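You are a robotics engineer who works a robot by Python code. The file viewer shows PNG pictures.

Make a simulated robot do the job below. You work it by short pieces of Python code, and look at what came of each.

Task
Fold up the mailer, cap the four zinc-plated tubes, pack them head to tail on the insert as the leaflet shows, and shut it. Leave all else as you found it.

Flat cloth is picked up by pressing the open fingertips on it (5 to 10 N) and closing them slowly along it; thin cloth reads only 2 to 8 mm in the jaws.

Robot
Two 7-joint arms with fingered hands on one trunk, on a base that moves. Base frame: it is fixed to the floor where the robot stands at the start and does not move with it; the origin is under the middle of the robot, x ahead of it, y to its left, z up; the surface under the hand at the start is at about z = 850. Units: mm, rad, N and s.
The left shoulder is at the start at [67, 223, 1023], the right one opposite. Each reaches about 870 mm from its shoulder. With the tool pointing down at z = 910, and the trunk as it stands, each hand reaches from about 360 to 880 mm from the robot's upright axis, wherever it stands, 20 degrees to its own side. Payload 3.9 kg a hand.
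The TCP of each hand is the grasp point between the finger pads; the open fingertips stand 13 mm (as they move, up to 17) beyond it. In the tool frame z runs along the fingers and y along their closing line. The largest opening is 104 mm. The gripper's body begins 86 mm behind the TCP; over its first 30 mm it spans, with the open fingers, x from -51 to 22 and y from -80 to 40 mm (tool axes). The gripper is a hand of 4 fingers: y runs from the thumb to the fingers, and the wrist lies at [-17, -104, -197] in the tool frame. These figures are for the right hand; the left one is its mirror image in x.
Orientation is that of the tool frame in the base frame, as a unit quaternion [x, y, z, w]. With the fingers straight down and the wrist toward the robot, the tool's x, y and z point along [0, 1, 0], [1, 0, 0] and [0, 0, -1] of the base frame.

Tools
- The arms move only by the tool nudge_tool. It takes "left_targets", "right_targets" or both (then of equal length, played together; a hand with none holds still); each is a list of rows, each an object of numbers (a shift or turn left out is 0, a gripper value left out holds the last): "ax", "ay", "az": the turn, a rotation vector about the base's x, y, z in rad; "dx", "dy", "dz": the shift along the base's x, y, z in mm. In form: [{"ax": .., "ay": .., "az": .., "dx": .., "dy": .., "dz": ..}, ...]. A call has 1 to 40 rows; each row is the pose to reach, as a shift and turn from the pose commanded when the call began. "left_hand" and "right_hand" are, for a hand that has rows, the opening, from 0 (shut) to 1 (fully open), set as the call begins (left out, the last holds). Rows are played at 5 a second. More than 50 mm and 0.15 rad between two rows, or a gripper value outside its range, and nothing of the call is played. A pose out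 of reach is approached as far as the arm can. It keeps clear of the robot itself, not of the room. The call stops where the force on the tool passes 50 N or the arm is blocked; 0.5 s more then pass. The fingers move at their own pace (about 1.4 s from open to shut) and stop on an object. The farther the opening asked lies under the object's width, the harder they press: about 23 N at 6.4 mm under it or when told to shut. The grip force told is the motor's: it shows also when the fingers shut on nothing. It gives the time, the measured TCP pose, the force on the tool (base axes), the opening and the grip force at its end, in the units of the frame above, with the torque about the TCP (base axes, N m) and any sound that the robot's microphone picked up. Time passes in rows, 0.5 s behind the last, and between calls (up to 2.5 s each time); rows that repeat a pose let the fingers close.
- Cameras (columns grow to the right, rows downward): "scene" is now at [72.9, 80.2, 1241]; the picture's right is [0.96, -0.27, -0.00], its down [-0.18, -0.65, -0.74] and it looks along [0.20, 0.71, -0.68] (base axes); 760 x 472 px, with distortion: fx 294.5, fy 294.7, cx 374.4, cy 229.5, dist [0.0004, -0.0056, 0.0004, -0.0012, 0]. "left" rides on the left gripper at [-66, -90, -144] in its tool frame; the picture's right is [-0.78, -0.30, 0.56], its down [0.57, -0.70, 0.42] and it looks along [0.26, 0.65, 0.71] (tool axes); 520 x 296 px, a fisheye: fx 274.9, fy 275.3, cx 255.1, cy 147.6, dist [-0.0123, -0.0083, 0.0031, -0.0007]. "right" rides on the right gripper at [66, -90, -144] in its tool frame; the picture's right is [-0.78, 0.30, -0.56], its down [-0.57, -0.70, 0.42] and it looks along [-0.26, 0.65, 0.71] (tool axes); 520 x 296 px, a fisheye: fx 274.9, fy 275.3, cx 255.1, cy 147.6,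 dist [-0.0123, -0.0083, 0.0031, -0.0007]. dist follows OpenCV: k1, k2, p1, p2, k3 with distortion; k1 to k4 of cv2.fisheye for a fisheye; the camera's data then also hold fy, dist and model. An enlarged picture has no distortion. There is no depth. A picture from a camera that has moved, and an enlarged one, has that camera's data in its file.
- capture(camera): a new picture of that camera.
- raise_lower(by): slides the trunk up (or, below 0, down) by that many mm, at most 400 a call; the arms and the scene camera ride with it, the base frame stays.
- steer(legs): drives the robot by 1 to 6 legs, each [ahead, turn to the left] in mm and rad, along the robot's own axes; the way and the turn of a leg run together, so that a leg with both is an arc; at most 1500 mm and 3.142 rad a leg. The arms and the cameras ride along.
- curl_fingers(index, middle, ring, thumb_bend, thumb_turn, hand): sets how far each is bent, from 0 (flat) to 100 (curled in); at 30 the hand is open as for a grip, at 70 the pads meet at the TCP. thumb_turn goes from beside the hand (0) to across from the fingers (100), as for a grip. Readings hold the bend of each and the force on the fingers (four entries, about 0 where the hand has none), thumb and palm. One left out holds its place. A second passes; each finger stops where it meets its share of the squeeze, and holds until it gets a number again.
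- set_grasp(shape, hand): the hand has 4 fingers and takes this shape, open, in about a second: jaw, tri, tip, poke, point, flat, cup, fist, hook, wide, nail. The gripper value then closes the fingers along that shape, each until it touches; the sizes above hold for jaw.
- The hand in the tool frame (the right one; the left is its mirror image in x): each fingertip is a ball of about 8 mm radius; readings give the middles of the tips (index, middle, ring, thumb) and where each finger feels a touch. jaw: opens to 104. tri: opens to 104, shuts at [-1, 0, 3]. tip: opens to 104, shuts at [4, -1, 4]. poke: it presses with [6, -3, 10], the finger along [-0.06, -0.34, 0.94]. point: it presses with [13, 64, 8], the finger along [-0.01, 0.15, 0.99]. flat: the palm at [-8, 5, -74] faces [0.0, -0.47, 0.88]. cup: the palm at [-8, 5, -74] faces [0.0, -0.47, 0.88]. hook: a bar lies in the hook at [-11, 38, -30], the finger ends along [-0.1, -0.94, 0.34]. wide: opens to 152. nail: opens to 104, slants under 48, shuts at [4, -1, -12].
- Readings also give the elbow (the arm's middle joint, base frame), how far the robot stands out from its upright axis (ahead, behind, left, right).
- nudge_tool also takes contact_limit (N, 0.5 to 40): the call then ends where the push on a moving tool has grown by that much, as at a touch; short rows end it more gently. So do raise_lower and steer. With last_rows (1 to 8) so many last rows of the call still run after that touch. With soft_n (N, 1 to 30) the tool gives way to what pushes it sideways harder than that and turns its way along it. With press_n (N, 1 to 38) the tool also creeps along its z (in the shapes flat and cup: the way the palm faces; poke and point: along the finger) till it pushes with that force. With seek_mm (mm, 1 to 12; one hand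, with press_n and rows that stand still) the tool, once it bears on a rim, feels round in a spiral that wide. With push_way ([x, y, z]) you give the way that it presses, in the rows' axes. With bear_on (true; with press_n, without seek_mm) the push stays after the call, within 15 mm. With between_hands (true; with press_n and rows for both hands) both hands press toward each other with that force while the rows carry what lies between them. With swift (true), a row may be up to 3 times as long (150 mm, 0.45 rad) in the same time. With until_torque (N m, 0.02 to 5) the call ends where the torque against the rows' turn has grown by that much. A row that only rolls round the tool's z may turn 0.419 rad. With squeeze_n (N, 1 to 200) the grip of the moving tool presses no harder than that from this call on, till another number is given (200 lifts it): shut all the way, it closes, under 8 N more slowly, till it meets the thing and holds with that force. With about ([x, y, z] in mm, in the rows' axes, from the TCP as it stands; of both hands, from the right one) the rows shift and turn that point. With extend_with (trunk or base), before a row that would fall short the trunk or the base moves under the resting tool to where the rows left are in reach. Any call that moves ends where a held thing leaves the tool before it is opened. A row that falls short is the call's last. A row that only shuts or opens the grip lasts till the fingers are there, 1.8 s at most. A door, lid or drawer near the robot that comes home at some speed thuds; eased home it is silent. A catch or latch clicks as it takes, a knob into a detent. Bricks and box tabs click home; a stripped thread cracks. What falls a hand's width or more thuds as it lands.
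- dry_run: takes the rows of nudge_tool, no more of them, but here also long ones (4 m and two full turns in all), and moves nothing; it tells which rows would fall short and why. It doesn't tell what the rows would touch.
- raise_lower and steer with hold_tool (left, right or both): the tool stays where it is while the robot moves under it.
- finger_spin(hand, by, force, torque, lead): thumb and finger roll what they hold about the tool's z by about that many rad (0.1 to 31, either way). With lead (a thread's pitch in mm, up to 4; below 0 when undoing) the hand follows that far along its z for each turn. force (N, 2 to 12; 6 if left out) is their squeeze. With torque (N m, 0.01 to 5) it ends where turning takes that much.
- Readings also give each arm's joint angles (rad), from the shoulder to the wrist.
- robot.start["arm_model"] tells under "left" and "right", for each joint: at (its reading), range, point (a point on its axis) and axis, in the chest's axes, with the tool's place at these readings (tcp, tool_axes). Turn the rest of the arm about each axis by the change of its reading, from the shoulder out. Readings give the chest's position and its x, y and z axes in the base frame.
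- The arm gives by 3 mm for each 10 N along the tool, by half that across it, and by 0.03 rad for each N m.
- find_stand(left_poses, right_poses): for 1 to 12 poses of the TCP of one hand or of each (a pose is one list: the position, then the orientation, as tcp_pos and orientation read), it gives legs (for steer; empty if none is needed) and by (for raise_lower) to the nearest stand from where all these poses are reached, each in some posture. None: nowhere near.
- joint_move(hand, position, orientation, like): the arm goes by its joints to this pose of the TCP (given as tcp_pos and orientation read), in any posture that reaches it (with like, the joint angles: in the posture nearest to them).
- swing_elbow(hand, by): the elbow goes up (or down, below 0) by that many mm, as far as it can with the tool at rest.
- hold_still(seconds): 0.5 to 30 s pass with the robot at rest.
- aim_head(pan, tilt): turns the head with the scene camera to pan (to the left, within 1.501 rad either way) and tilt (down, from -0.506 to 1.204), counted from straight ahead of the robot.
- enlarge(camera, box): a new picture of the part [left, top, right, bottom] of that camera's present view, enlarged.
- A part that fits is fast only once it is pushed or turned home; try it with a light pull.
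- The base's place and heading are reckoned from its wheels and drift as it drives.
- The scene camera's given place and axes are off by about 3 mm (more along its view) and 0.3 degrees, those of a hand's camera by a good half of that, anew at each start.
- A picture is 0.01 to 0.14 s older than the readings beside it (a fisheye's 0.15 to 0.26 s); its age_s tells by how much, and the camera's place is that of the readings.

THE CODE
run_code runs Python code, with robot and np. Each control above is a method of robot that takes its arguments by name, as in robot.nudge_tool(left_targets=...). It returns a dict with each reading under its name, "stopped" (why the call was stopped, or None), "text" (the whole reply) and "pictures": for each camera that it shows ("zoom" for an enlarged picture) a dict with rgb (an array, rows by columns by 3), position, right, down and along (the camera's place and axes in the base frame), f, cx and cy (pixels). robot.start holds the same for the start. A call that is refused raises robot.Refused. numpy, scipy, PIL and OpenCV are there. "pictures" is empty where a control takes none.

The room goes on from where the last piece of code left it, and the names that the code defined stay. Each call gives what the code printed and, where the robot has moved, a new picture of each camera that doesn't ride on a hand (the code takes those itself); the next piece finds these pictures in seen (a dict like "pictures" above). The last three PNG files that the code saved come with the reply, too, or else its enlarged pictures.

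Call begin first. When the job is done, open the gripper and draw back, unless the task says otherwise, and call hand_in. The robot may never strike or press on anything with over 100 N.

Request:
begin()

```text
The code runs in /workdir/runs/start0.
time_s: 0.0
left_tcp_pos: [421.0, 436.8, 982.6]
left_orientation: [0.707, 0.707, 0.0, -0.001]
left_ft_force: [-0.2, 0.7, 0.2]
left_torque: [-0.01, 0.04, -0.02]
left_opening: 103.6
left_grasp_force: 0.0
left_shape: jaw
left_bend: [30.0, 30.0, 30.0, 30.0, 98.0]
left_finger forces: [0.0, 0.0, 0.1, 0.0, 0.0, 0.0]
left_fingertips: [[-12.2, 58.4, 3.4], [10.6, 60.1, 3.7], [35.7, 59.2, -0.5], [0.5, -60.5, 1.6]]
left_joint angles: [-0.162, 1.213, 0.806, 2.276, 1.393, -1.696, 0.4]
left_elbow: [59.5, 503.9, 939.5]
right_tcp_pos: [507.5, 46.1, 998.0]
right_orientation: [0.707, 0.707, 0.0, -0.001]
right_ft_force: [0.6, -0.1, 0.6]
right_torque: [-0.02, 0.01, 0.0]
right_opening: 103.6
right_grasp_force: 0.1
right_shape: jaw
right_bend: [30.0, 30.0, 30.0, 30.0, 98.0]
right_finger forces: [0.1, 0.0, 0.1, 0.0, 0.0, 0.0]
right_fingertips: [[11.9, 58.7, 2.3], [-10.8, 59.3, 4.2], [-34.3, 58.8, 0.0], [-0.1, -59.9, 1.9]]
right_joint angles: [1.611, 0.709, -0.906, 1.703, -1.998, 1.765, -1.936]
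right_elbow: [364.8, -299.8, 1100.1]
trunk travel left (down, up): [-475.0, 465.0]
robot x, y, heading: [1.4, 3.2, -0.002]
stands out: [584.0, 235.0, 572.0, 366.0]
chest position: [-0.4, 0.9, 1022.1]
chest axes: [[1.0, 0.0, -0.0001], [0.0, 1.0, -0.0002], [0.0001, 0.0002, 1.0]]
head pan, tilt: [1.295, 0.742]
at 0 s; pictures: scene
```

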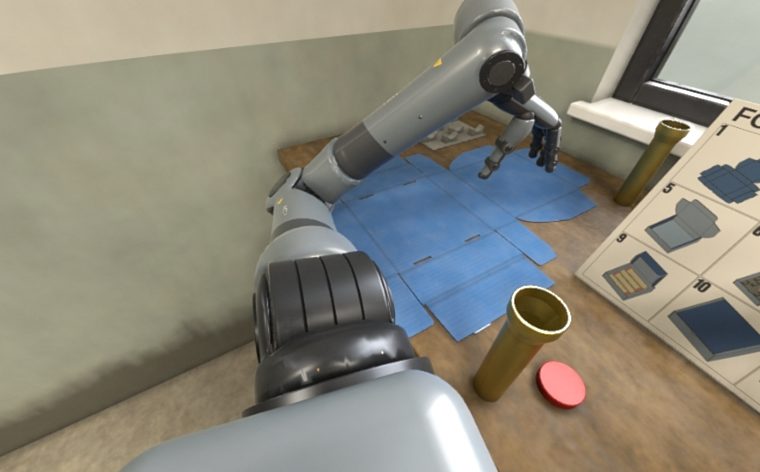

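```python
import numpy as np, cv2
from PIL import Image
print(robot.start.keys())
print(robot.start['arm_model'])
def save(p,name):
    Image.fromarray(p['rgb'] if isinstance(p,dict) else p).save(name)
r=robot.aim_head(pan=0.6,tilt=0.7)
p=robot.capture(camera='scene')['pictures']['scene']; save(p,'a.png')
print({k:v for k,v in p.items() if k!='rgb'})
r=robot.aim_head(pan=0.0,tilt=0.7)
p=robot.capture(camera='scene')['pictures']['scene']; save(p,'b.png')
r=robot.aim_head(pan=-0.7,tilt=0.7)
p=robot.capture(camera='scene')['pictures']['scene']; save(p,'c.png')
```

```text
dict_keys(['stopped', 'text', 'time_s', 'left_tcp_pos', 'left_orientation', 'left_ft_force', 'left_torque', 'left_opening', 'left_grasp_force', 'left_shape', 'left_bend', 'left_finger forces', 'left_fingertips', 'left_joint angles', 'left_elbow', 'right_tcp_pos', 'right_orientation', 'right_ft_force', 'right_torque', 'right_opening', 'right_grasp_force', 'right_shape', 'right_bend', 'right_finger forces', 'right_fingertips', 'right_joint angles', 'right_elbow', 'trunk travel left (down, up)', 'robot x, y, heading', 'stands out', 'chest position', 'chest axes', 'head pan, tilt', 'pictures', 'arm_model'])
{'left': {'at': [-0.16284, 1.21213, 0.80652, 2.27661, 1.39347, -1.69663, 0.39968], 'range': [[-1.15192, 2.96706], [-0.40143, 2.56563], [-2.56563, 2.56563], [0.03491, 2.51327], [-2.86234, 2.86234], [-2.00713, 2.00713], [-3.00197, 3.00197]], 'point': [[69.9, 153.4, 0.1], [66.5, 222.8, 0.4], [57.9, 303.8, -29.4], [61.0, 501.5, -82.1], [145.1, 486.1, -8.1], [315.8, 453.4, 157.0], [348.9, 453.4, 113.1]], 'axis': [[0.0, -0.9553, -0.2957], [0.9868, 0.0479, -0.1547], [0.0991, -0.934, 0.3432], [0.6238, -0.2103, -0.7527], [-0.6544, 0.3861, -0.6502], [-0.3107, -0.9212, -0.2344], [-0.6019, -0.0002, 0.7986]], 'slides':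 [False, False, False, False, False, False, False], 'tcp': [420.3, 436.6, -39.6], 'tool_axes': [[0.0, 1.0, 0.0002], [1.0, 0.0, 0.0001], [0.0001, 0.0002, -1.0]]}, 'right': {'at': [1.61181, 0.70808, -0.90548, 1.70327, -1.99858, 1.76488, -1.93487], 'range': [[-1.15192, 2.96706], [-0.40143, 2.56563], [-2.56563, 2.56563], [0.03491, 2.51327], [-2.86234, 2.86234], [-2.00713, 2.00713], [-3.00197, 3.00197]], 'point': [[69.9, -153.7, 0.1], [90.4, -216.9, 20.5], [169.9, -248.8, 33.8], [364.1, -297.2, 76.4], [410.1, -204.7, 122.2], [401.9, 29.8, 172.1], [435.0, 29.8, 128.1]], 'axis': [[0.0, -0.9554, 0.2954], [0.0411, -0.2951, -0.9546], [0.9171, -0.368, 0.1533], [-0.2771, -0.3121, 0.9087], [0.163, 0.9168, 0.3646], [-0.7466, 0.3562, -0.5619], [0.6014, 0.0004, -0.7989]], 'slides': [False, False, False, False, False, False, False], 'tcp': [506.2, 46.6, -24.5], 'tool_axes': [[-0.0002, 1.0, 0.0003], [1.0, 0.0002, -0.0005], [-0.0005, 0.0003, -1.0]]}}
{'position': array([ 120.2,   48. , 1244.4]), 'right': array([ 0.5656, -0.8247,  0.    ]), 'down': array([-0.5319, -0.3649, -0.7641]), 'along': array([ 0.6302,  0.4322, -0.645 ]), 'f': 294.5, 'cx': 374.4, 'cy': 229.5, 'fy': 294.7, 'dist': array([ 0.0004, -0.0056,  0.0004, -0.0012,  0.    ]), 'model': 'radial', 'age_s': 0.045}
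at 4 s; pictures: scene, a.png, b.png, c.png
```

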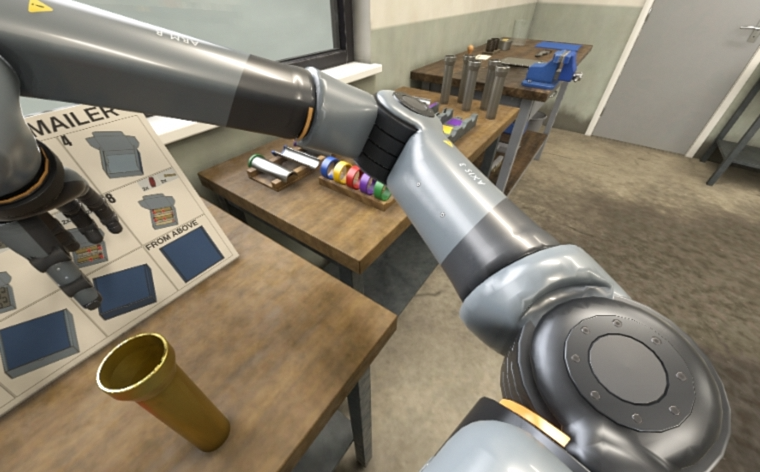

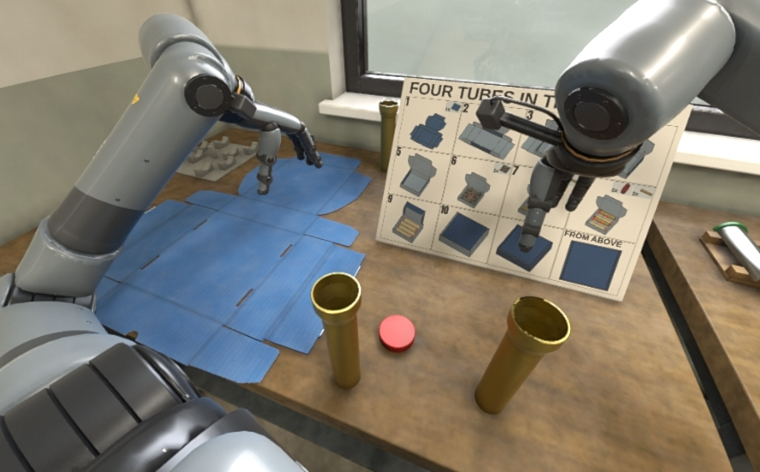

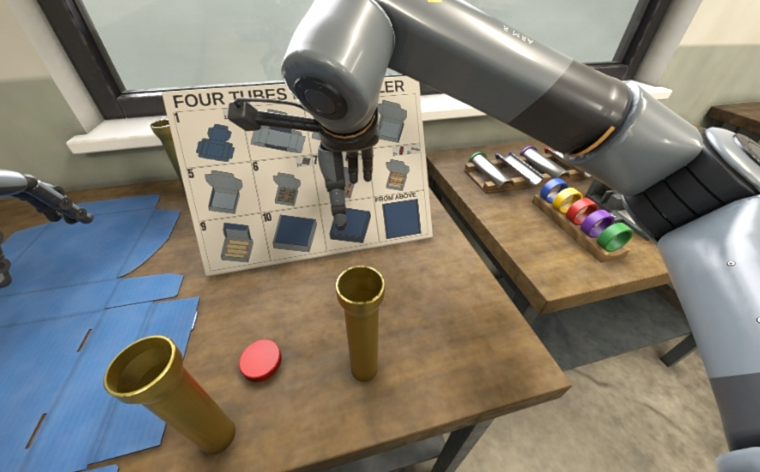

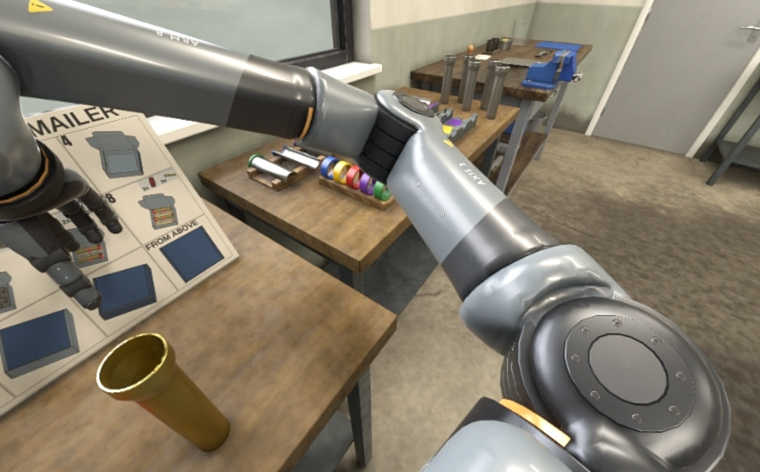

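```python
from scipy.spatial.transform import Rotation as Rot
np.set_printoptions(precision=3,suppress=True,linewidth=160)
S={}
def upd(r):
    for k,v in r.items():
        if k not in('pictures','text'): S[k]=v
    return r
upd(robot.start)
def pos(h): return np.array(S[h+'_tcp_pos'],float)
def ori(h): return Rot.from_quat(S[h+'_orientation'])
def brief(r,hs=('left','right')):
    print('t',r.get('time_s'),'stopped',r.get('stopped'))
    for h in hs:
        print(h,'pos',r[h+'_tcp_pos'],'q',r[h+'_orientation'],'F',r[h+'_ft_force'],'T',r[h+'_torque'],'open',r[h+'_opening'],'grip',r[h+'_grasp_force'])
rows=[dict(dx=-100*t,dy=-350*t,dz=100*t) for t in np.linspace(0,1,11)[1:]]
print(robot.dry_run(right_targets=rows)['text'])
r=upd(robot.nudge_tool(right_targets=rows)); print(r['text'])
r=robot.aim_head(pan=0.15,tilt=0.55)
p=robot.capture(camera='scene')['pictures']['scene']; save(p,'a.png')
```

```text
every row is in reach
right fingertips at the last pose, as now bent (base frame): [[465.0, -291.0, 1095.0], [466.0, -314.0, 1094.0], [465.0, -338.0, 1098.0], [346.0, -303.0, 1097.0]]
time_s: 6.9
left_tcp_pos: [421.5, 437.1, 980.5]
left_orientation: [0.707, 0.707, 0.0, -0.001]
left_ft_force: [0.0, 0.4, 0.7]
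left_torque: [0.02, 0.03, 0.01]
left_opening: 103.6
left_grasp_force: 0.1
left_shape: jaw
left_bend: [30.0, 30.0, 30.0, 30.0, 98.0]
left_finger forces: [0.0, 0.0, 0.0, 0.0, 0.1, 0.1]
left_fingertips: [[-12.2, 58.4, 3.4], [10.6, 60.1, 3.7], [35.7, 59.2, -0.5], [0.5, -60.5, 1.6]]
left_joint angles: [-0.161, 1.215, 0.806, 2.274, 1.395, -1.698, 0.4]
left_elbow: [59.5, 503.9, 939.5]
right_tcp_pos: [407.5, -304.9, 1098.3]
right_orientation: [0.707, 0.708, 0.0, -0.001]
right_ft_force: [0.5, 0.3, -0.6]
right_torque: [0.01, 0.02, -0.01]
right_opening: 103.2
right_grasp_force: 0.0
right_shape: jaw
right_bend: [30.0, 30.0, 30.0, 30.0, 98.0]
right_finger forces: [0.0, 0.0, 0.0, 0.0, 0.0, 0.0]
right_fingertips: [[11.9, 58.7, 2.3], [-10.8, 59.3, 4.2], [-35.4, 60.1, 0.0], [-0.1, -59.9, 1.9]]
right_joint angles: [1.173, 2.236, -0.62, 2.004, -1.07, 1.321, -2.805]
right_elbow: [18.6, -466.7, 1170.3]
right joints allow a turn about the tool's z of: [1.745, -0.175]
trunk travel left (down, up): [-475.0, 465.0]
robot x, y, heading: [1.4, 3.2, -0.002]
stands out: [499.0, 235.0, 573.0, 543.0]
chest position: [0.8, 0.6, 1021.4]
chest axes: [[1.0, 0.0, -0.0006], [0.0, 1.0, -0.0003], [0.0006, 0.0003, 1.0]]
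head pan, tilt: [-0.7, 0.702]
at 8 s; pictures: scene, a.png
```

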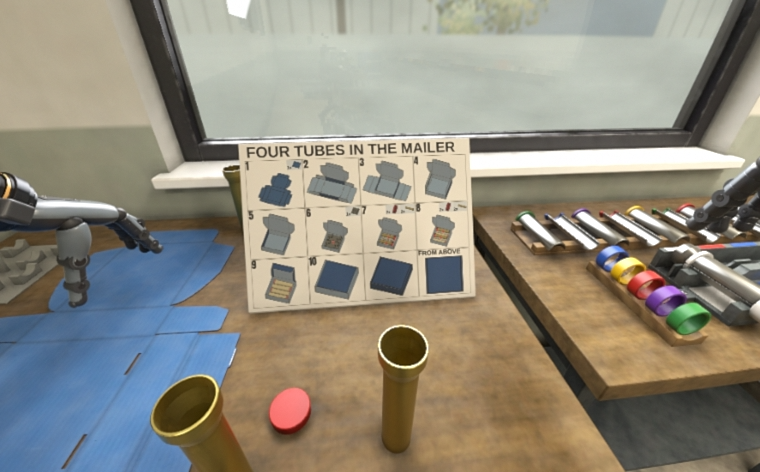

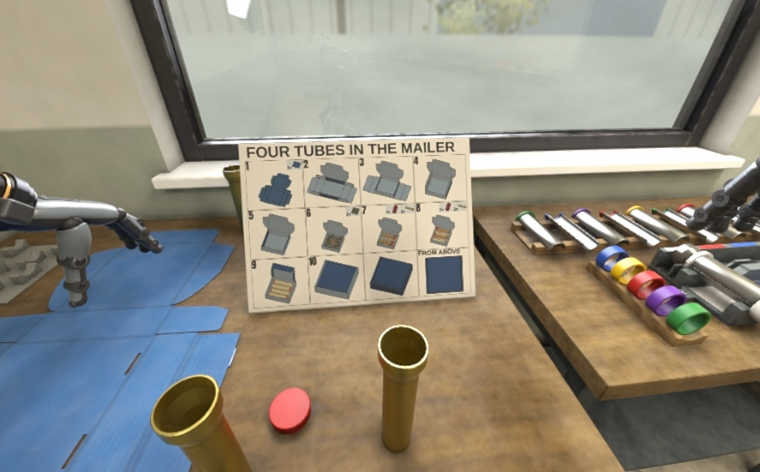

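```python
for i,b in enumerate([[240,150,366,216],[355,148,481,214],[242,203,368,269]]):
    r=robot.enlarge(camera='scene',box=b); p=r['pictures']['zoom']; save(p,f'z{i}.png'); print(p['rgb'].shape)
```

```text
(473, 760, 3)
(473, 760, 3)
(473, 760, 3)
at 8 s; pictures: z0.png, z1.png, z2.png
```

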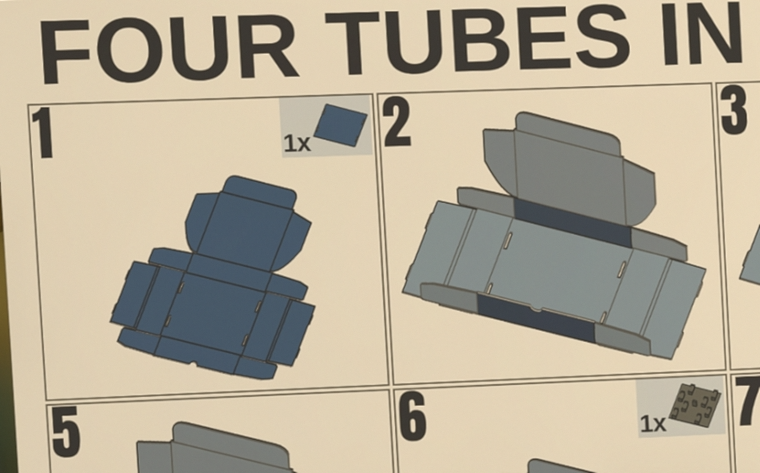

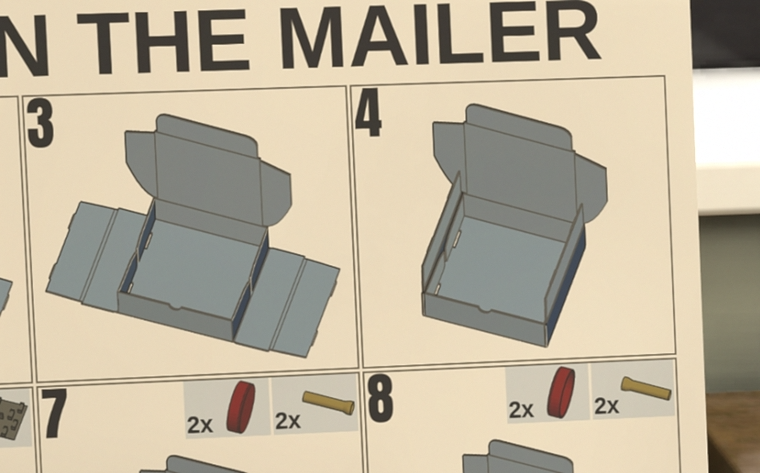

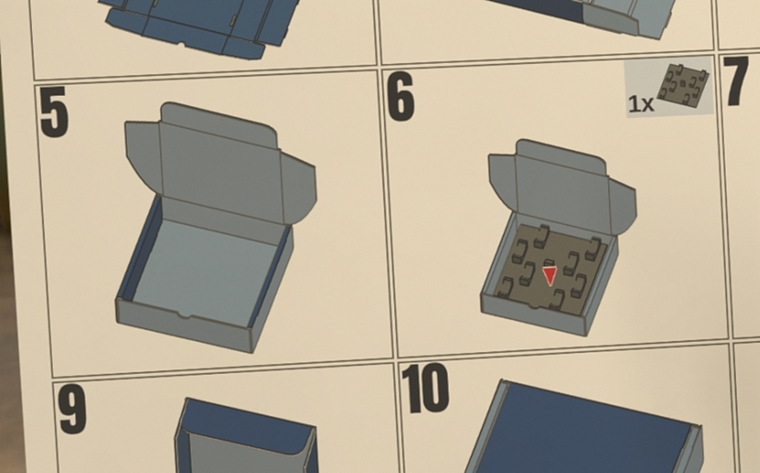

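```python
for i,b in enumerate([[355,195,481,261],[244,250,370,316],[355,243,481,309]]):
    r=robot.enlarge(camera='scene',box=b); p=r['pictures']['zoom']; save(p,f'z{i}.png'); print(p['rgb'].shape)
```

```text
(473, 760, 3)
(473, 760, 3)
(473, 760, 3)
at 8 s; pictures: z0.png, z1.png, z2.png
```

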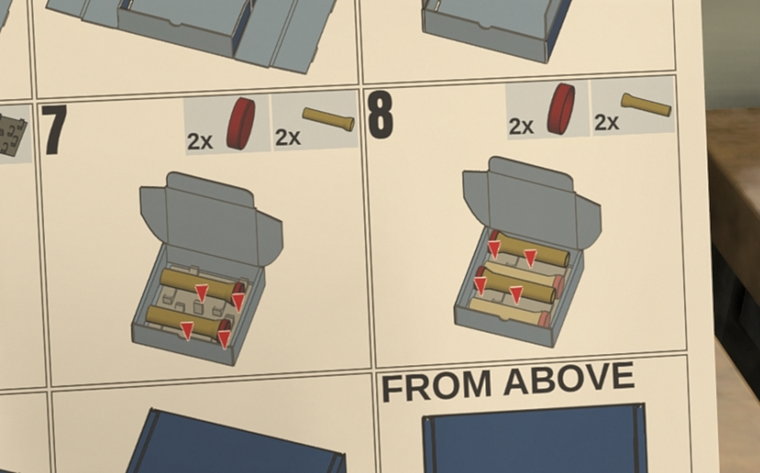

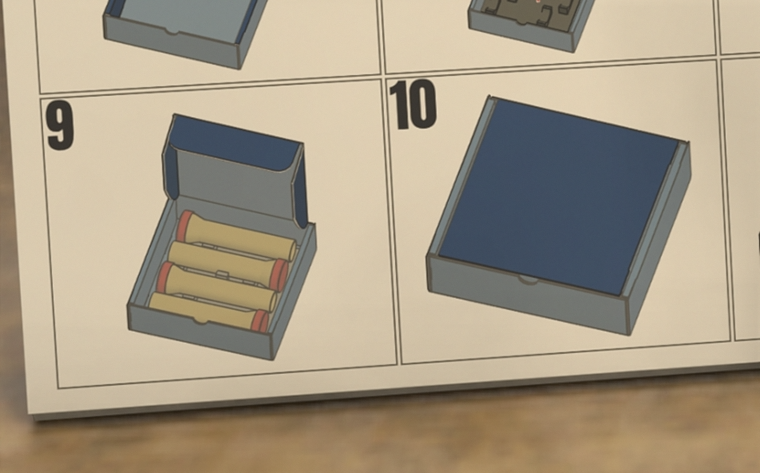

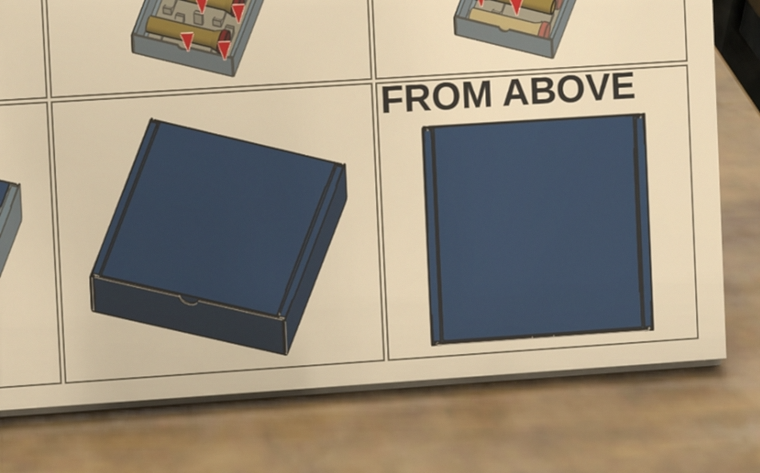

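```python
r=upd(robot.raise_lower(by=300)); brief(r)
r=robot.aim_head(pan=0.9,tilt=0.9)
p=robot.capture(camera='scene')['pictures']['scene']; save(p,'a.png')
p=robot.capture(camera='left')['pictures']['left']; save(p,'b.png')
p=robot.capture(camera='right')['pictures']['right']; save(p,'c.png')
```

```text
t 12.8 stopped None
left pos [420.0, 436.7, 1281.1] q [0.707, 0.707, -0.001, -0.001] F [0.1, 0.7, 0.1] T [-0.04, -0.01, -0.01] open 103.6 grip 0.2
right pos [406.7, -305.7, 1397.2] q [0.707, 0.707, -0.001, -0.002] F [0.6, 0.0, -0.5] T [-0.02, -0.03, -0.01] open 103.2 grip 0.1
at 14 s; pictures: scene, a.png, b.png, c.png
```

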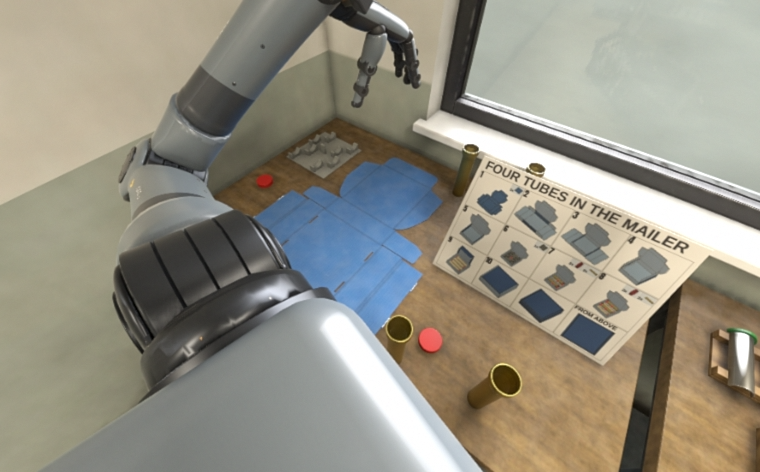

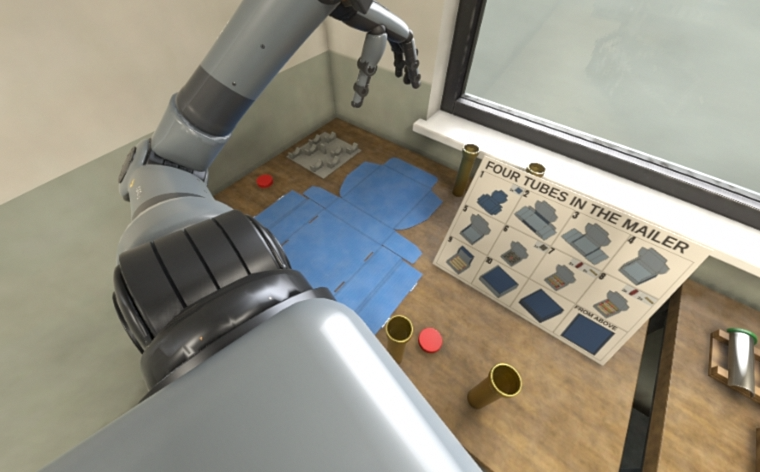

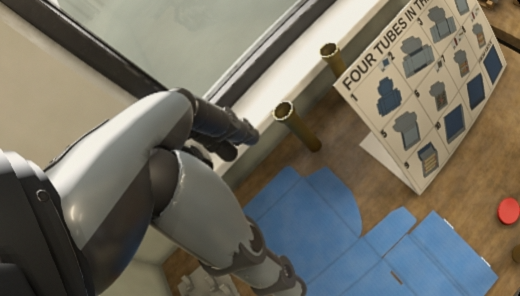

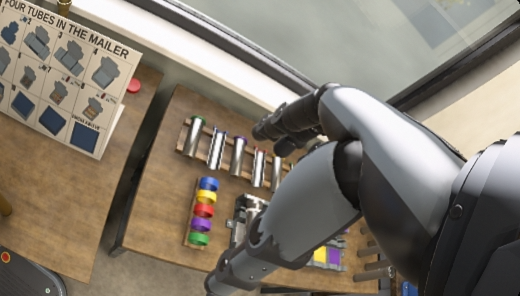

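```python
def ray(p,u,v):
    f=p['f']; fy=p.get('fy',f); K=np.array([[f,0,p['cx']],[0,fy,p['cy']],[0,0,1.]])
    pt=np.array([[[u,v]]],float)
    m=p.get('model',None)
    if m=='radial': x,y=cv2.undistortPoints(pt,K,np.array(p['dist'],float))[0,0]
    elif m is not None and 'fish' in m: x,y=cv2.fisheye.undistortPoints(pt,K,np.array(p['dist'],float))[0,0]
    else: x,y=(u-p['cx'])/f,(v-p['cy'])/fy
    d=np.array(p['right'])*x+np.array(p['down'])*y+np.array(p['along'])
    return np.array(p['position'],float),d/np.linalg.norm(d)
def onz(p,u,v,z=850):
    o,d=ray(p,u,v); return o+d*(z-o[2])/d[2]
def proj(p,P):
    P=np.atleast_2d(np.array(P,float))-np.array(p['position'])
    C=np.stack([P@np.array(p['right']),P@np.array(p['down']),P@np.array(p['along'])],1)
    f=p['f']; fy=p.get('fy',f); K=np.array([[f,0,p['cx']],[0,fy,p['cy']],[0,0,1.]])
    m=p.get('model',None)
    if m=='radial': return cv2.projectPoints(C,np.zeros(3),np.zeros(3),K,np.array(p['dist'],float))[0][:,0]
    if m is not None and 'fish' in m:
        k=p['dist']; r=np.hypot(C[:,0],C[:,1])+1e-9; th=np.arctan2(r,C[:,2]); td=th*(1+k[0]*th**2+k[1]*th**4+k[2]*th**6+k[3]*th**8)
        return np.stack([f*td*C[:,0]/r+p['cx'],fy*td*C[:,1]/r+p['cy']],1)
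    return np.stack([f*C[:,0]/C[:,2]+p['cx'],fy*C[:,1]/C[:,2]+p['cy']],1)
def tri(*obs):
    A=np.zeros((3,3));b=np.zeros(3);rs=[]
    for p,u,v in obs:
        o,d=ray(p,u,v); M=np.eye(3)-np.outer(d,d); A+=M;b+=M@o;rs.append((o,M))
    X=np.linalg.solve(A,b); return X,[round(float(np.linalg.norm(M@(X-o))),1) for o,M in rs]
def cap(c,name=None):
    p=robot.capture(camera=c)['pictures'][c]
    if name: save(p,name)
    return p
def zoom(c,box,name=None):
    p=robot.enlarge(camera=c,box=[int(b) for b in box])['pictures']['zoom']
    if name: save(p,name)
    return p
ps=cap('scene');pl=cap('left');pr=cap('right')
print({k:v for k,v in pl.items() if k!='rgb'})
for n,uv in dict(corner=(338,118),insert=(323,153),capL=(264,181),cap1=(430,340),tube3=(460,194),tubeB=(477,402),leafL=(433,263),leafR=(603,362),lidtip1=(397,158),lidtip2=(437,178),tableR=(682,288)).items():
    print(n,onz(ps,*uv))
print('cap r',onz(pr,133,85,860))
print(tri((ps,430,340),(pl,510,210)))
print(tri((ps,470,148),(pl,283,110)))
print(tri((ps,537,168),(pl,329,50)))
```

```text
{'position': array([ 330.5,  370.9, 1425.4]), 'right': array([-0.297, -0.776, -0.557]), 'down': array([-0.7  ,  0.573, -0.425]), 'along': array([ 0.649,  0.264, -0.714]), 'f': 274.9, 'cx': 255.1, 'cy': 147.6, 'fy': 275.3, 'dist': array([-0.012, -0.008,  0.003, -0.001]), 'model': 'fisheye', 'age_s': 0.226}
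corner [ 683.369 1041.696  850.   ]
insert [507.19 879.92 850.  ]
capL [270.066 874.298 850.   ]
cap1 [331.506 152.026 850.   ]
tube3 [740.268 421.872 850.   ]
tubeB [318.106   6.526 850.   ]
leafL [483.121 291.505 850.   ]
leafR [ 591.665 -115.812  850.   ]
lidtip1 [701.968 688.093 850.   ]
lidtip2 [737.643 522.214 850.   ]
tableR [ 928.434 -158.496  850.   ]
cap r [844.15 -41.39 860.  ]
(array([326.416, 151.339, 860.789]), [1.5, 1.5])
(array([ 729.661,  429.383, 1028.311]), [0.1, 0.1])
(array([ 805.375,  268.164, 1021.458]), [2.6, 2.6])
at 14 s; pictures: none, as the robot has not moved
```

```python
r=robot.aim_head(pan=1.5,tilt=0.5); pa=cap('scene','a.png')
r=robot.aim_head(pan=-1.5,tilt=0.7); pb=cap('scene','b.png')
r=robot.aim_head(pan=0,tilt=1.2); pc=cap('scene','c.png')
```

```text
at 21 s; pictures: scene, a.png, b.png, c.png
```

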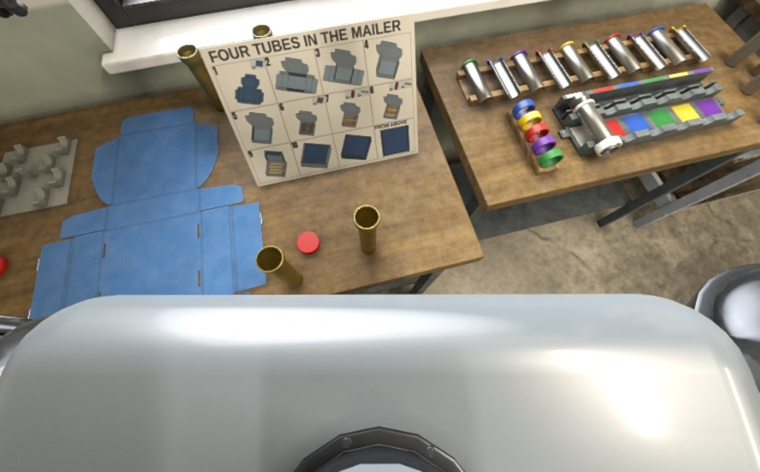

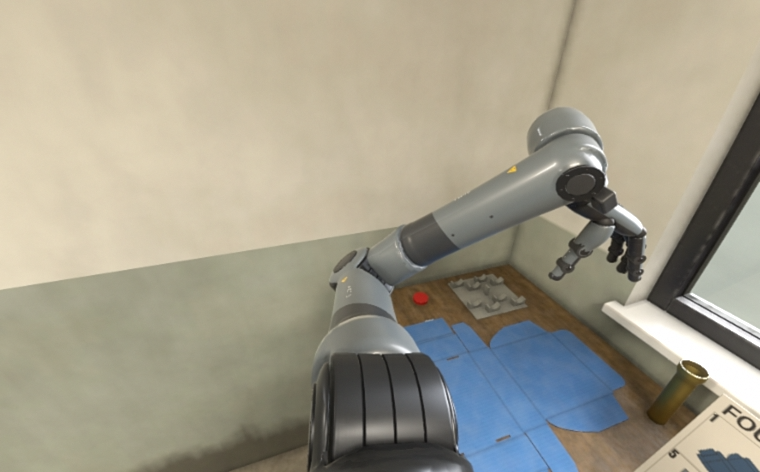

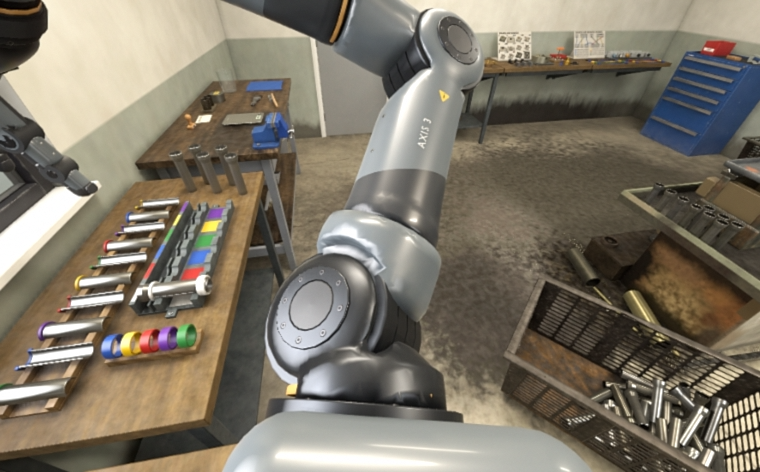

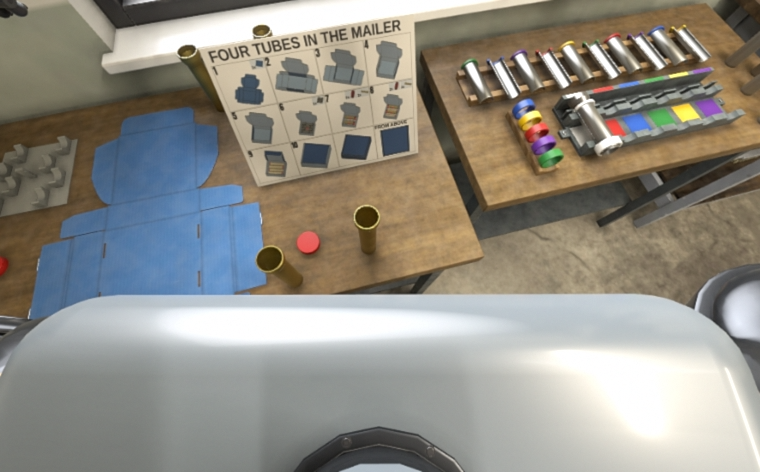

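```python
def ortho(p,xr,yr,z=850,s=1.0,grid=100,T=None):
    # image up = +x, left = +y ; T optional (origin,ex,ey) local frame
    xs=np.arange(xr[1],xr[0],-1/s); ys=np.arange(yr[1],yr[0],-1/s)
    X,Y=np.meshgrid(xs,ys,indexing='ij'); P=np.stack([X.ravel(),Y.ravel(),np.full(X.size,z)],1)
    if T is not None: P=T(P)
    uv=proj(p,P); back=((P-np.array(p['position']))@np.array(p['along']))<30
    uv[back]=-10
    im=cv2.remap(p['rgb'],uv[:,0].reshape(X.shape).astype(np.float32),uv[:,1].reshape(X.shape).astype(np.float32),cv2.INTER_CUBIC)
    im=np.ascontiguousarray(im)
    if grid:
        ov=im.copy()
        for x in np.arange(np.ceil(xr[0]/grid)*grid,xr[1],grid):
            r=int(round((xr[1]-x)*s)); cv2.line(ov,(0,r),(im.shape[1],r),(255,255,0),1); cv2.putText(im,str(int(x)),(2,r-2),0,0.4,(255,255,255),1);cv2.putText(ov,str(int(x)),(2,r-2),0,0.4,(255,255,255),1)
        for y in np.arange(np.ceil(yr[0]/grid)*grid,yr[1],grid):
            c=int(round((yr[1]-y)*s)); cv2.line(ov,(c,0),(c,im.shape[0]),(255,255,0),1); cv2.putText(im,str(int(y)),(c+2,12),0,0.4,(255,255,255),1);cv2.putText(ov,str(int(y)),(c+2,12),0,0.4,(255,255,255),1)
        im=cv2.addWeighted(im,0.7,ov,0.3,0)
    return im
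save(ortho(pc,(50,1000),(-300,1100),s=0.8),'a.png')
save(ortho(pa,(50,1000),(-300,1100),s=0.8),'b.png')
print(onz(pb,503,355,400),onz(pb,545,282,400))
```

```text
[-416.407 -698.103  400.   ] [ -723.518 -1095.203   400.   ]
at 21 s; pictures: a.png, b.png
```

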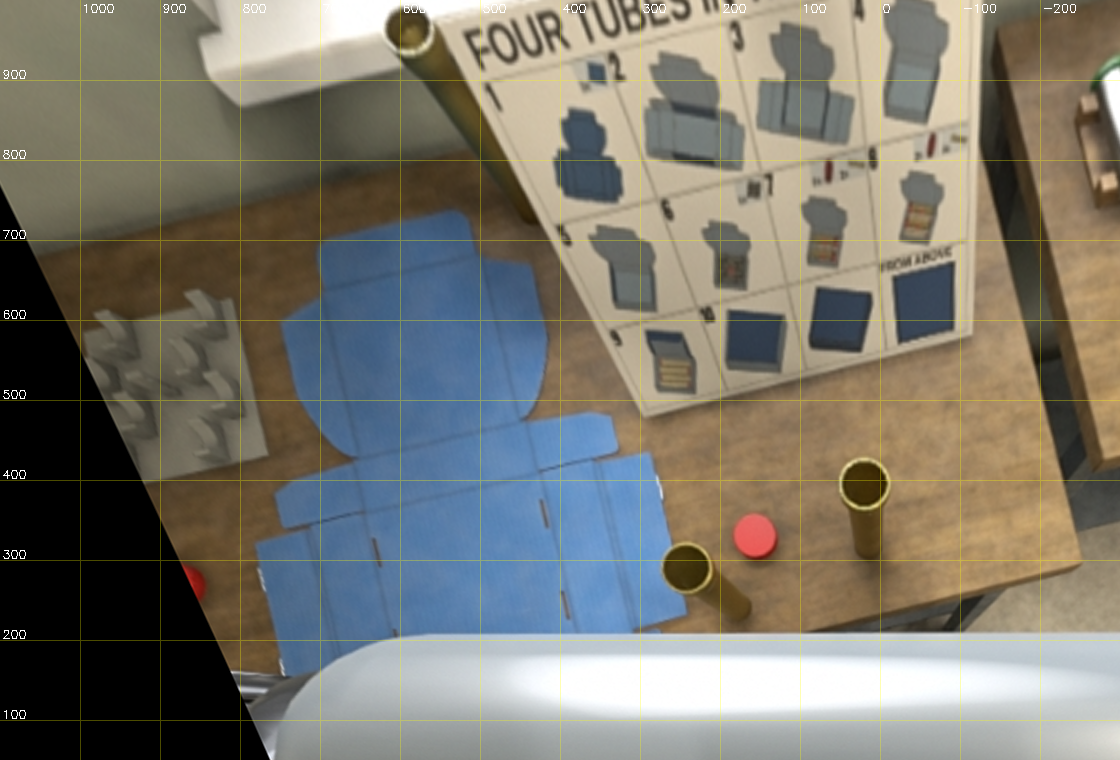

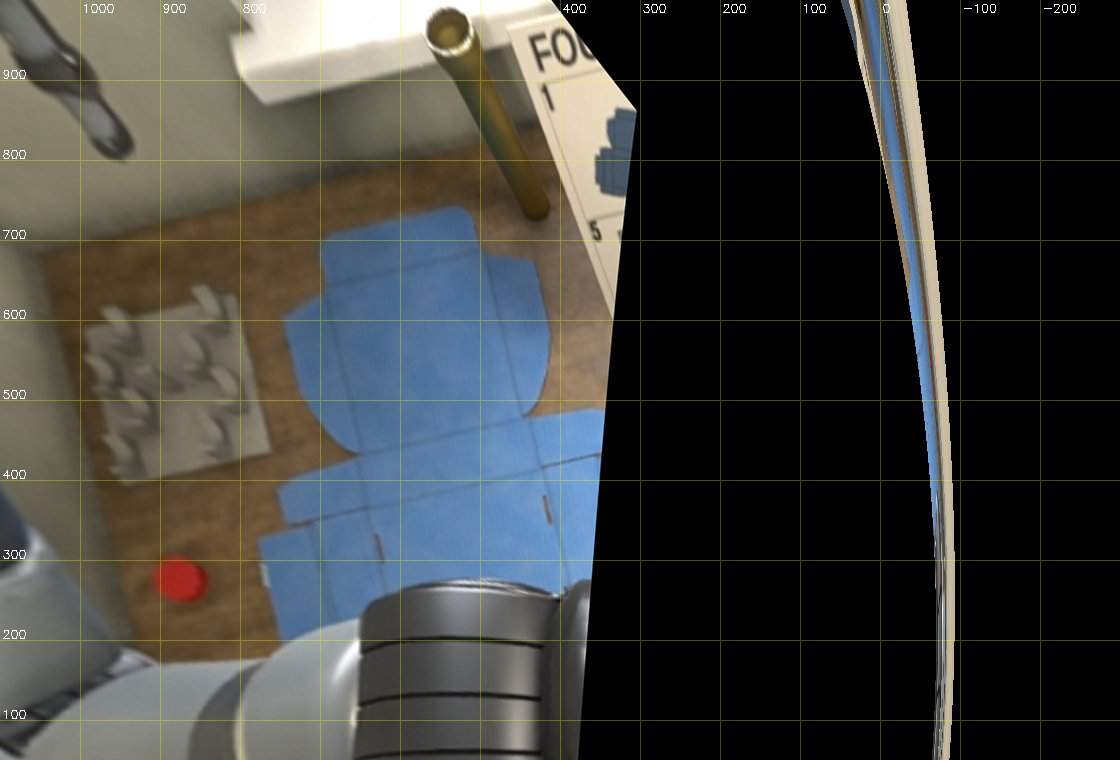

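```python
from scipy.spatial.transform import Slerp
RD=Rot.from_matrix(np.array([[0,1,0],[1,0,0],[0,0,-1]]).T)
def Rz(a): return Rot.from_euler('z',a,degrees=True)
def Ry(a): return Rot.from_euler('y',a,degrees=True)
def Rx(a): return Rot.from_euler('x',a,degrees=True)
def mkrow(d,rv): return dict(dx=float(d[0]),dy=float(d[1]),dz=float(d[2]),ax=float(rv[0]),ay=float(rv[1]),az=float(rv[2]))
def path_rows(p0,R0,wps,step=40,astep=0.12,n=None):
    rows=[];pp,RR=np.array(p0,float),R0
    for P,R in wps:
        P=pp if P is None else np.array(P,float); R=RR if R is None else R
        rv=(R*RR.inv()).as_rotvec()
        k=n or max(1,int(np.ceil(max(np.linalg.norm(P-pp)/step,np.linalg.norm(rv)/astep))))
        for t in np.linspace(0,1,k+1)[1:]:
            rows.append(mkrow(pp+(P-pp)*t-p0,(Rot.from_rotvec(rv*t)*RR*R0.inv()).as_rotvec()))
        pp,RR=P,R
    return rows
def dry(h,wps,**k):
    rows=path_rows(pos(h),ori(h),wps,**k)
    print(robot.dry_run(**{h+'_targets':rows})['text'])
def go(h,P=None,R=None,wps=None,step=40,astep=0.12,quiet=False,**kw):
    wps=wps or [(P,R)]
    rows=path_rows(pos(h),ori(h),wps,step,astep)
    assert len(rows)<=40,len(rows)
    r=upd(robot.nudge_tool(**{h+'_targets':rows},**kw))
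    if not quiet: brief(r,(h,)); print('  elbow',r[h+'_elbow'],'j',r[h+'_joint angles'])
    for l in r['text'].split('\n'):
        if not any(l.startswith(x) for x in('left_','right_','time_s','trunk travel','robot x','stands out','chest','head pan','left joints','right joints')): print('  >>',l)
    return r
upd(robot.hold_still(seconds=0.5))
dry('right',[((680,-180,1330),Rz(40)*RD)])
go('right',(680,-180,1330),Rz(40)*RD)
p=cap('right','a.png')
```

```text
right hand would fall short: row 5, 6, 7, 8 (row 5: joint 7 at its end (1 is at the shoulder); short by 20.0 mm and 0.052 rad; another posture of the arm reaches the last pose; with extend_with the robot looks for a place from which the rows are in reach)
right fingertips at the last pose, as now bent (base frame): [[717.0, -134.0, 1327.0], [732.0, -151.0, 1326.0], [747.0, -169.0, 1330.0], [633.0, -220.0, 1329.0]]
t 22.8 stopped None
right pos [556.7, -234.8, 1361.9] q [0.561, 0.828, 0.003, 0.001] F [0.6, 0.1, 0.1] T [0.0, 0.0, 0.0] open 103.2 grip 0.1
  elbow [240.9, -463.1, 1374.1] j [1.141, 1.36, -0.468, 1.607, -1.571, 1.511, -3.002]
  >> right hand out of reach, approached as far as the arm can: row 5 (row 5: joint 7 at its end (1 is at the shoulder); short by 22.0 mm and 0.052 rad)
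at 23 s; pictures: scene, a.png
```

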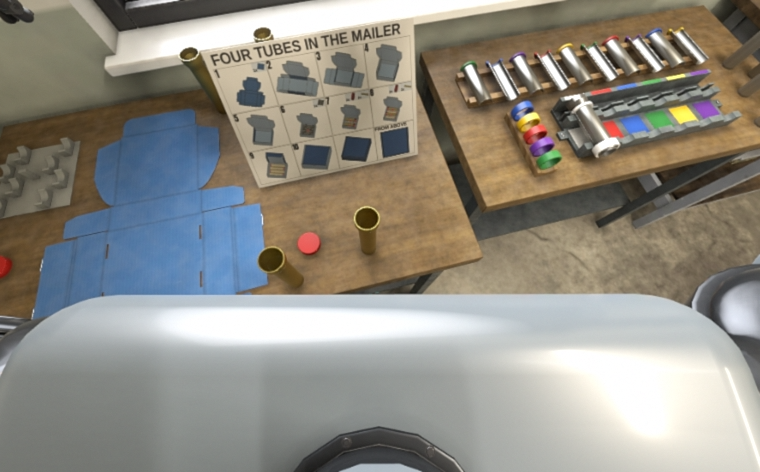

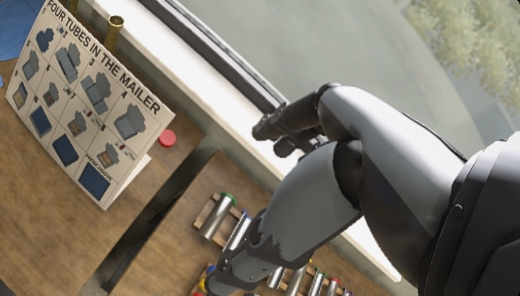

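```python
from scipy.optimize import least_squares
AM=robot.start['arm_model']
def _rot(a,t):
    K=np.array([[0,-a[2],a[1]],[a[2],0,-a[0]],[-a[1],a[0],0]]); return np.eye(3)+np.sin(t)*K+(1-np.cos(t))*K@K
_M={h:dict(at=np.array(AM[h]['at']),pt=np.array(AM[h]['point']),ax=np.array([np.array(a)/np.linalg.norm(a) for a in AM[h]['axis']]),tcp=np.array(AM[h]['tcp']),R=np.array(AM[h]['tool_axes']).T,rg=np.array(AM[h]['range'])) for h in AM}
def fk_chest(h,q):
    m=_M[h]; R=np.eye(3); t=np.zeros(3); pts=[];axs=[]
    for i in range(7):
        pts.append(R@m['pt'][i]+t); axs.append(R@m['ax'][i])
        Ri=_rot(m['ax'][i],q[i]-m['at'][i]); ti=m['pt'][i]-Ri@m['pt'][i]
        t=R@ti+t; R=R@Ri
    return R@m['tcp']+t,R@m['R'],np.array(pts),np.array(axs)
def chest(): return np.array(S['chest position']),np.array(S['chest axes']).T
def fk(h,q,ch=None):
    c,C=ch or chest(); p,R,pts,axs=fk_chest(h,q); return C@p+c,C@R,pts@C.T+c
def ik1(h,P,R,q0,ch=None,w=0.0,qpref=None,iters=60):
    c,C=ch or chest(); Pc=C.T@(np.array(P)-c); Rc=C.T@R.as_matrix(); rg=_M[h]['rg']; q=np.clip(np.array(q0,float),rg[:,0]+.02,rg[:,1]-.02)
    for it in range(iters):
        p,Rm,pts,axs=fk_chest(h,q)
        e=np.r_[(Pc-p)/300,Rot.from_matrix(Rc@Rm.T).as_rotvec()]
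        J=np.r_[np.cross(axs,p-pts).T/300,axs.T]
        if np.linalg.norm(e)<1e-3 and (qpref is None or it>25): break
        Ji=J.T@np.linalg.inv(J@J.T+2e-3*np.eye(6)); dq=Ji@e
        if qpref is not None and it<25: dq+=(np.eye(7)-np.linalg.pinv(J)@J)@(qpref-q)*0.3
        dq*=min(1,0.5/(np.abs(dq).max()+1e-9)); q=np.clip(q+dq,rg[:,0]+.02,rg[:,1]-.02)
    return q,np.linalg.norm(e)
def iks(h,P,R,ch=None,n=24,seed=0):
    rg=_M[h]['rg']; rs=np.random.RandomState(seed); out=[]
    for i in range(n):
        q,e=ik1(h,P,R,rg[:,0]+(rg[:,1]-rg[:,0])*rs.uniform(.15,.85,7),ch)
        if e<4e-3: out.append((float(np.min(np.minimum(q-rg[:,0],rg[:,1]-q))),q,fk(h,q,ch)[2][3]))
    return sorted(out,key=lambda x:-x[0])
for h in('left','right'):
    print(fk(h,S[h+'_joint angles'])[0],pos(h),fk(h,S[h+'_joint angles'])[2][3],S[h+'_elbow'])
    p,R,pts,axs=fk_chest(h,np.zeros(7)); print(p,R,pts,axs,sep='\n')
for m,q,el in iks('right',(680,-180,1330),Rz(40)*RD): print(round(m,2),q,el)
```

```text
[ 420.284  437.117 1283.313] [ 420.5  436.2 1282.6] [  59.394  501.068 1242.412] [58.8, 500.2, 1242.8]
[  35.28   267.724 -849.695]
[[-0.     0.799 -0.602]
 [ 1.     0.     0.   ]
 [ 0.    -0.602 -0.799]]
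[[  69.9    153.4      0.1  ]
 [  69.825  222.884    0.129]
 [  69.844  222.859  -86.606]
 [  99.758  222.877 -289.035]
 [  70.027  222.896 -398.131]
 [  70.105  284.539 -629.79 ]
 [  70.13   284.54  -684.77 ]]
[[ 0.    -0.955 -0.296]
 [ 1.    -0.     0.   ]
 [-0.    -0.     1.   ]
 [ 0.    -1.    -0.   ]
 [-0.    -0.     1.   ]
 [ 0.    -1.    -0.   ]
 [-0.    -0.     1.   ]]
[ 558.334 -235.11  1362.582] [ 556.7 -234.8 1361.9] [ 238.814 -465.674 1373.568] [240.9, -463.1, 1374.1]
[  35.109 -267.997 -849.671]
[[-0.     0.799 -0.602]
 [ 1.     0.    -0.   ]
 [ 0.    -0.602 -0.799]]
[[  69.9   -153.7      0.1  ]
 [  69.88  -223.203    0.115]
 [  69.904 -223.195  -86.573]
 [  99.733 -223.168 -289.011]
 [  69.924 -223.156 -398.012]
 [  69.958 -284.736 -629.864]
 [  69.99  -284.74  -684.924]]
[[ 0.    -0.955  0.295]
 [-1.     0.    -0.   ]
 [ 0.     0.    -1.   ]
 [ 0.    -1.    -0.   ]
 [ 0.     0.    -1.   ]
 [ 0.    -1.    -0.   ]
 [ 0.     0.    -1.   ]]
0.57 [ 1.338  0.977 -0.681  1.438  1.501 -1.435  0.016] [ 325.994 -386.702 1361.066]
0.56 [ 1.331  0.968 -0.665  1.437  1.489 -1.445  0.015] [ 326.953 -385.586 1358.601]
0.48 [ 1.274  0.891 -0.539  1.43   1.389 -1.523  0.004] [ 334.804 -374.565 1338.936]
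0.38 [ 1.219  0.772 -0.38   1.418  1.243 -1.63  -0.026] [ 345.225 -354.081 1314.446]
0.35 [ 1.209  0.74  -0.342  1.415  1.204 -1.656 -0.036] [ 347.728 -347.967 1308.871]
0.25 [ 1.598  1.094 -1.197  1.048 -1.215  1.237  2.753] [ 312.568 -389.925 1418.934]
0.21 [ 2.294 -0.01   2.351  1.029 -1.547 -1.406 -1.131] [ 310.426  -97.207 1502.964]
0.2 [ 1.857 -0.198  1.446  1.097 -0.792 -1.781 -0.991] [ 345.772  -84.445 1395.231]
0.2 [ 2.045 -0.205  1.944  1.434  1.995  1.671  1.704] [ 330.184  -70.419 1428.841]
0.13 [ 1.695 -0.181  1.151  1.135 -0.542 -1.875 -0.893] [ 355.621  -97.755 1360.42 ]
0.11 [ 1.194  0.39   0.031  1.36   0.755 -1.893 -0.213] [ 367.706 -267.929 1273.062]
0.04 [ 1.505 -0.119  1.144  1.33   2.672  1.97   2.033] [ 365.835 -130.145 1312.831]
0.03 [ 1.446 -0.06   0.686  1.213 -0.086 -1.98  -0.668] [ 368.299 -140.503 1308.58 ]
at 23 s; pictures: none, as the robot has not moved
```

```python
def jm(h,P,R,like):
    q,e=ik1(h,P,R,like,qpref=np.array(like)); print('ik',q,round(e,4),'elbow',fk(h,q)[2][3])
    r=upd(robot.joint_move(hand=h,position=[float(x) for x in P],orientation=[float(x) for x in R.as_quat()],like=[float(x) for x in q])); brief(r,(h,)); print('  elbow',r[h+'_elbow'],'j',r[h+'_joint angles']); return r
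jm('right',(540,-220,1380),Rz(20)*RD,[1.2,0.97,-0.6,1.8,1.49,-1.445,0.015])
go('right',(700,-150,1330),Rz(45)*Ry(15)*RD)
p=cap('right','a.png')
```

```text
ik [ 1.112  1.347 -0.38   2.036  1.545 -1.595  0.584] 0.0 elbow [ 238.741 -466.234 1369.216]
t 27.9 stopped None
right pos [538.9, -220.7, 1379.1] q [0.572, 0.82, 0.0, 0.0] F [-0.1, 0.1, 0.2] T [0.04, 0.0, 0.0] open 103.3 grip 0.0
  elbow [234.1, -465.0, 1374.6] j [1.131, 1.374, -0.408, 2.039, 1.566, -1.571, 0.585]
t 30.0 stopped None
right pos [703.4, -148.7, 1331.4] q [0.383, 0.915, -0.119, -0.048] F [0.5, -0.9, 0.2] T [0.01, 0.01, -0.01] open 103.3 grip 0.0
  elbow [370.9, -279.4, 1405.3] j [1.618, 0.644, -0.805, 0.887, 1.438, -1.667, -0.202]
at 30 s; pictures: scene, a.png
```

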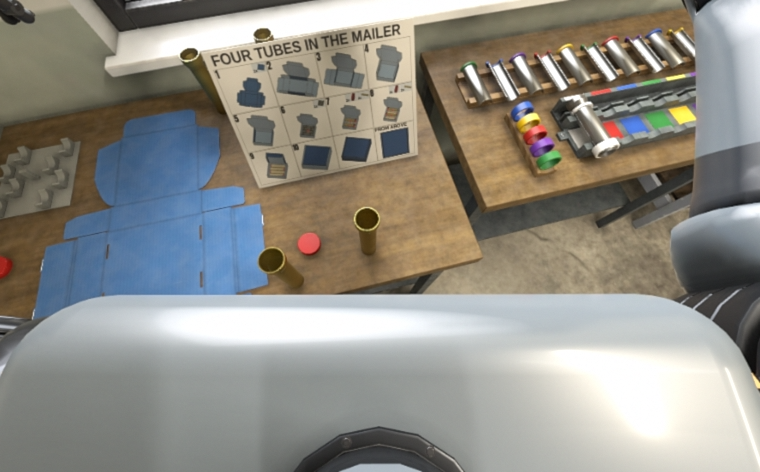

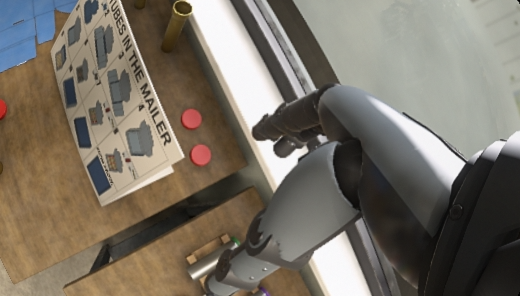

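```python
p1=p
z1=zoom('right',(140,90,250,190),'a.png')
z2=zoom('right',(110,0,230,70),'b.png')
z3=zoom('scene',(240,195,400,295),'c.png')
for n,uv,z in [('capA',(191,118),865),('capB',(201,154),865),('tube4base',(168,47),850),('tube4top',(182,8),1025),('tablecorner',(247,165),850),('leaf front R',(102,205),850),('leaf back R',(173,172),850),('tube3base',(139,4),850)]:
    print(n,onz(p1,*uv,z))
print('top R',tri((p1,185,158),(pc,416,14)))
print('top L',tri((ps,480,152),(pc,200,48)))
```

```text
capA [834.357  54.04  865.   ]
capB [839.713 -39.34  865.   ]
tube4base [811.613 272.812 850.   ]
tube4top [ 805.042  267.905 1025.   ]
tablecorner [963.082 -87.787 850.   ]
leaf front R [ 581.787 -109.822  850.   ]
leaf back R [764.957 -67.569 850.   ]
tube3base [739.344 436.197 850.   ]
top R (array([ 728.184,  -81.44 , 1111.131]), [2.8, 2.8])
top L (array([ 746.903,  405.509, 1021.508]), [0.5, 0.5])
at 30 s; pictures: a.png, b.png, c.png
```

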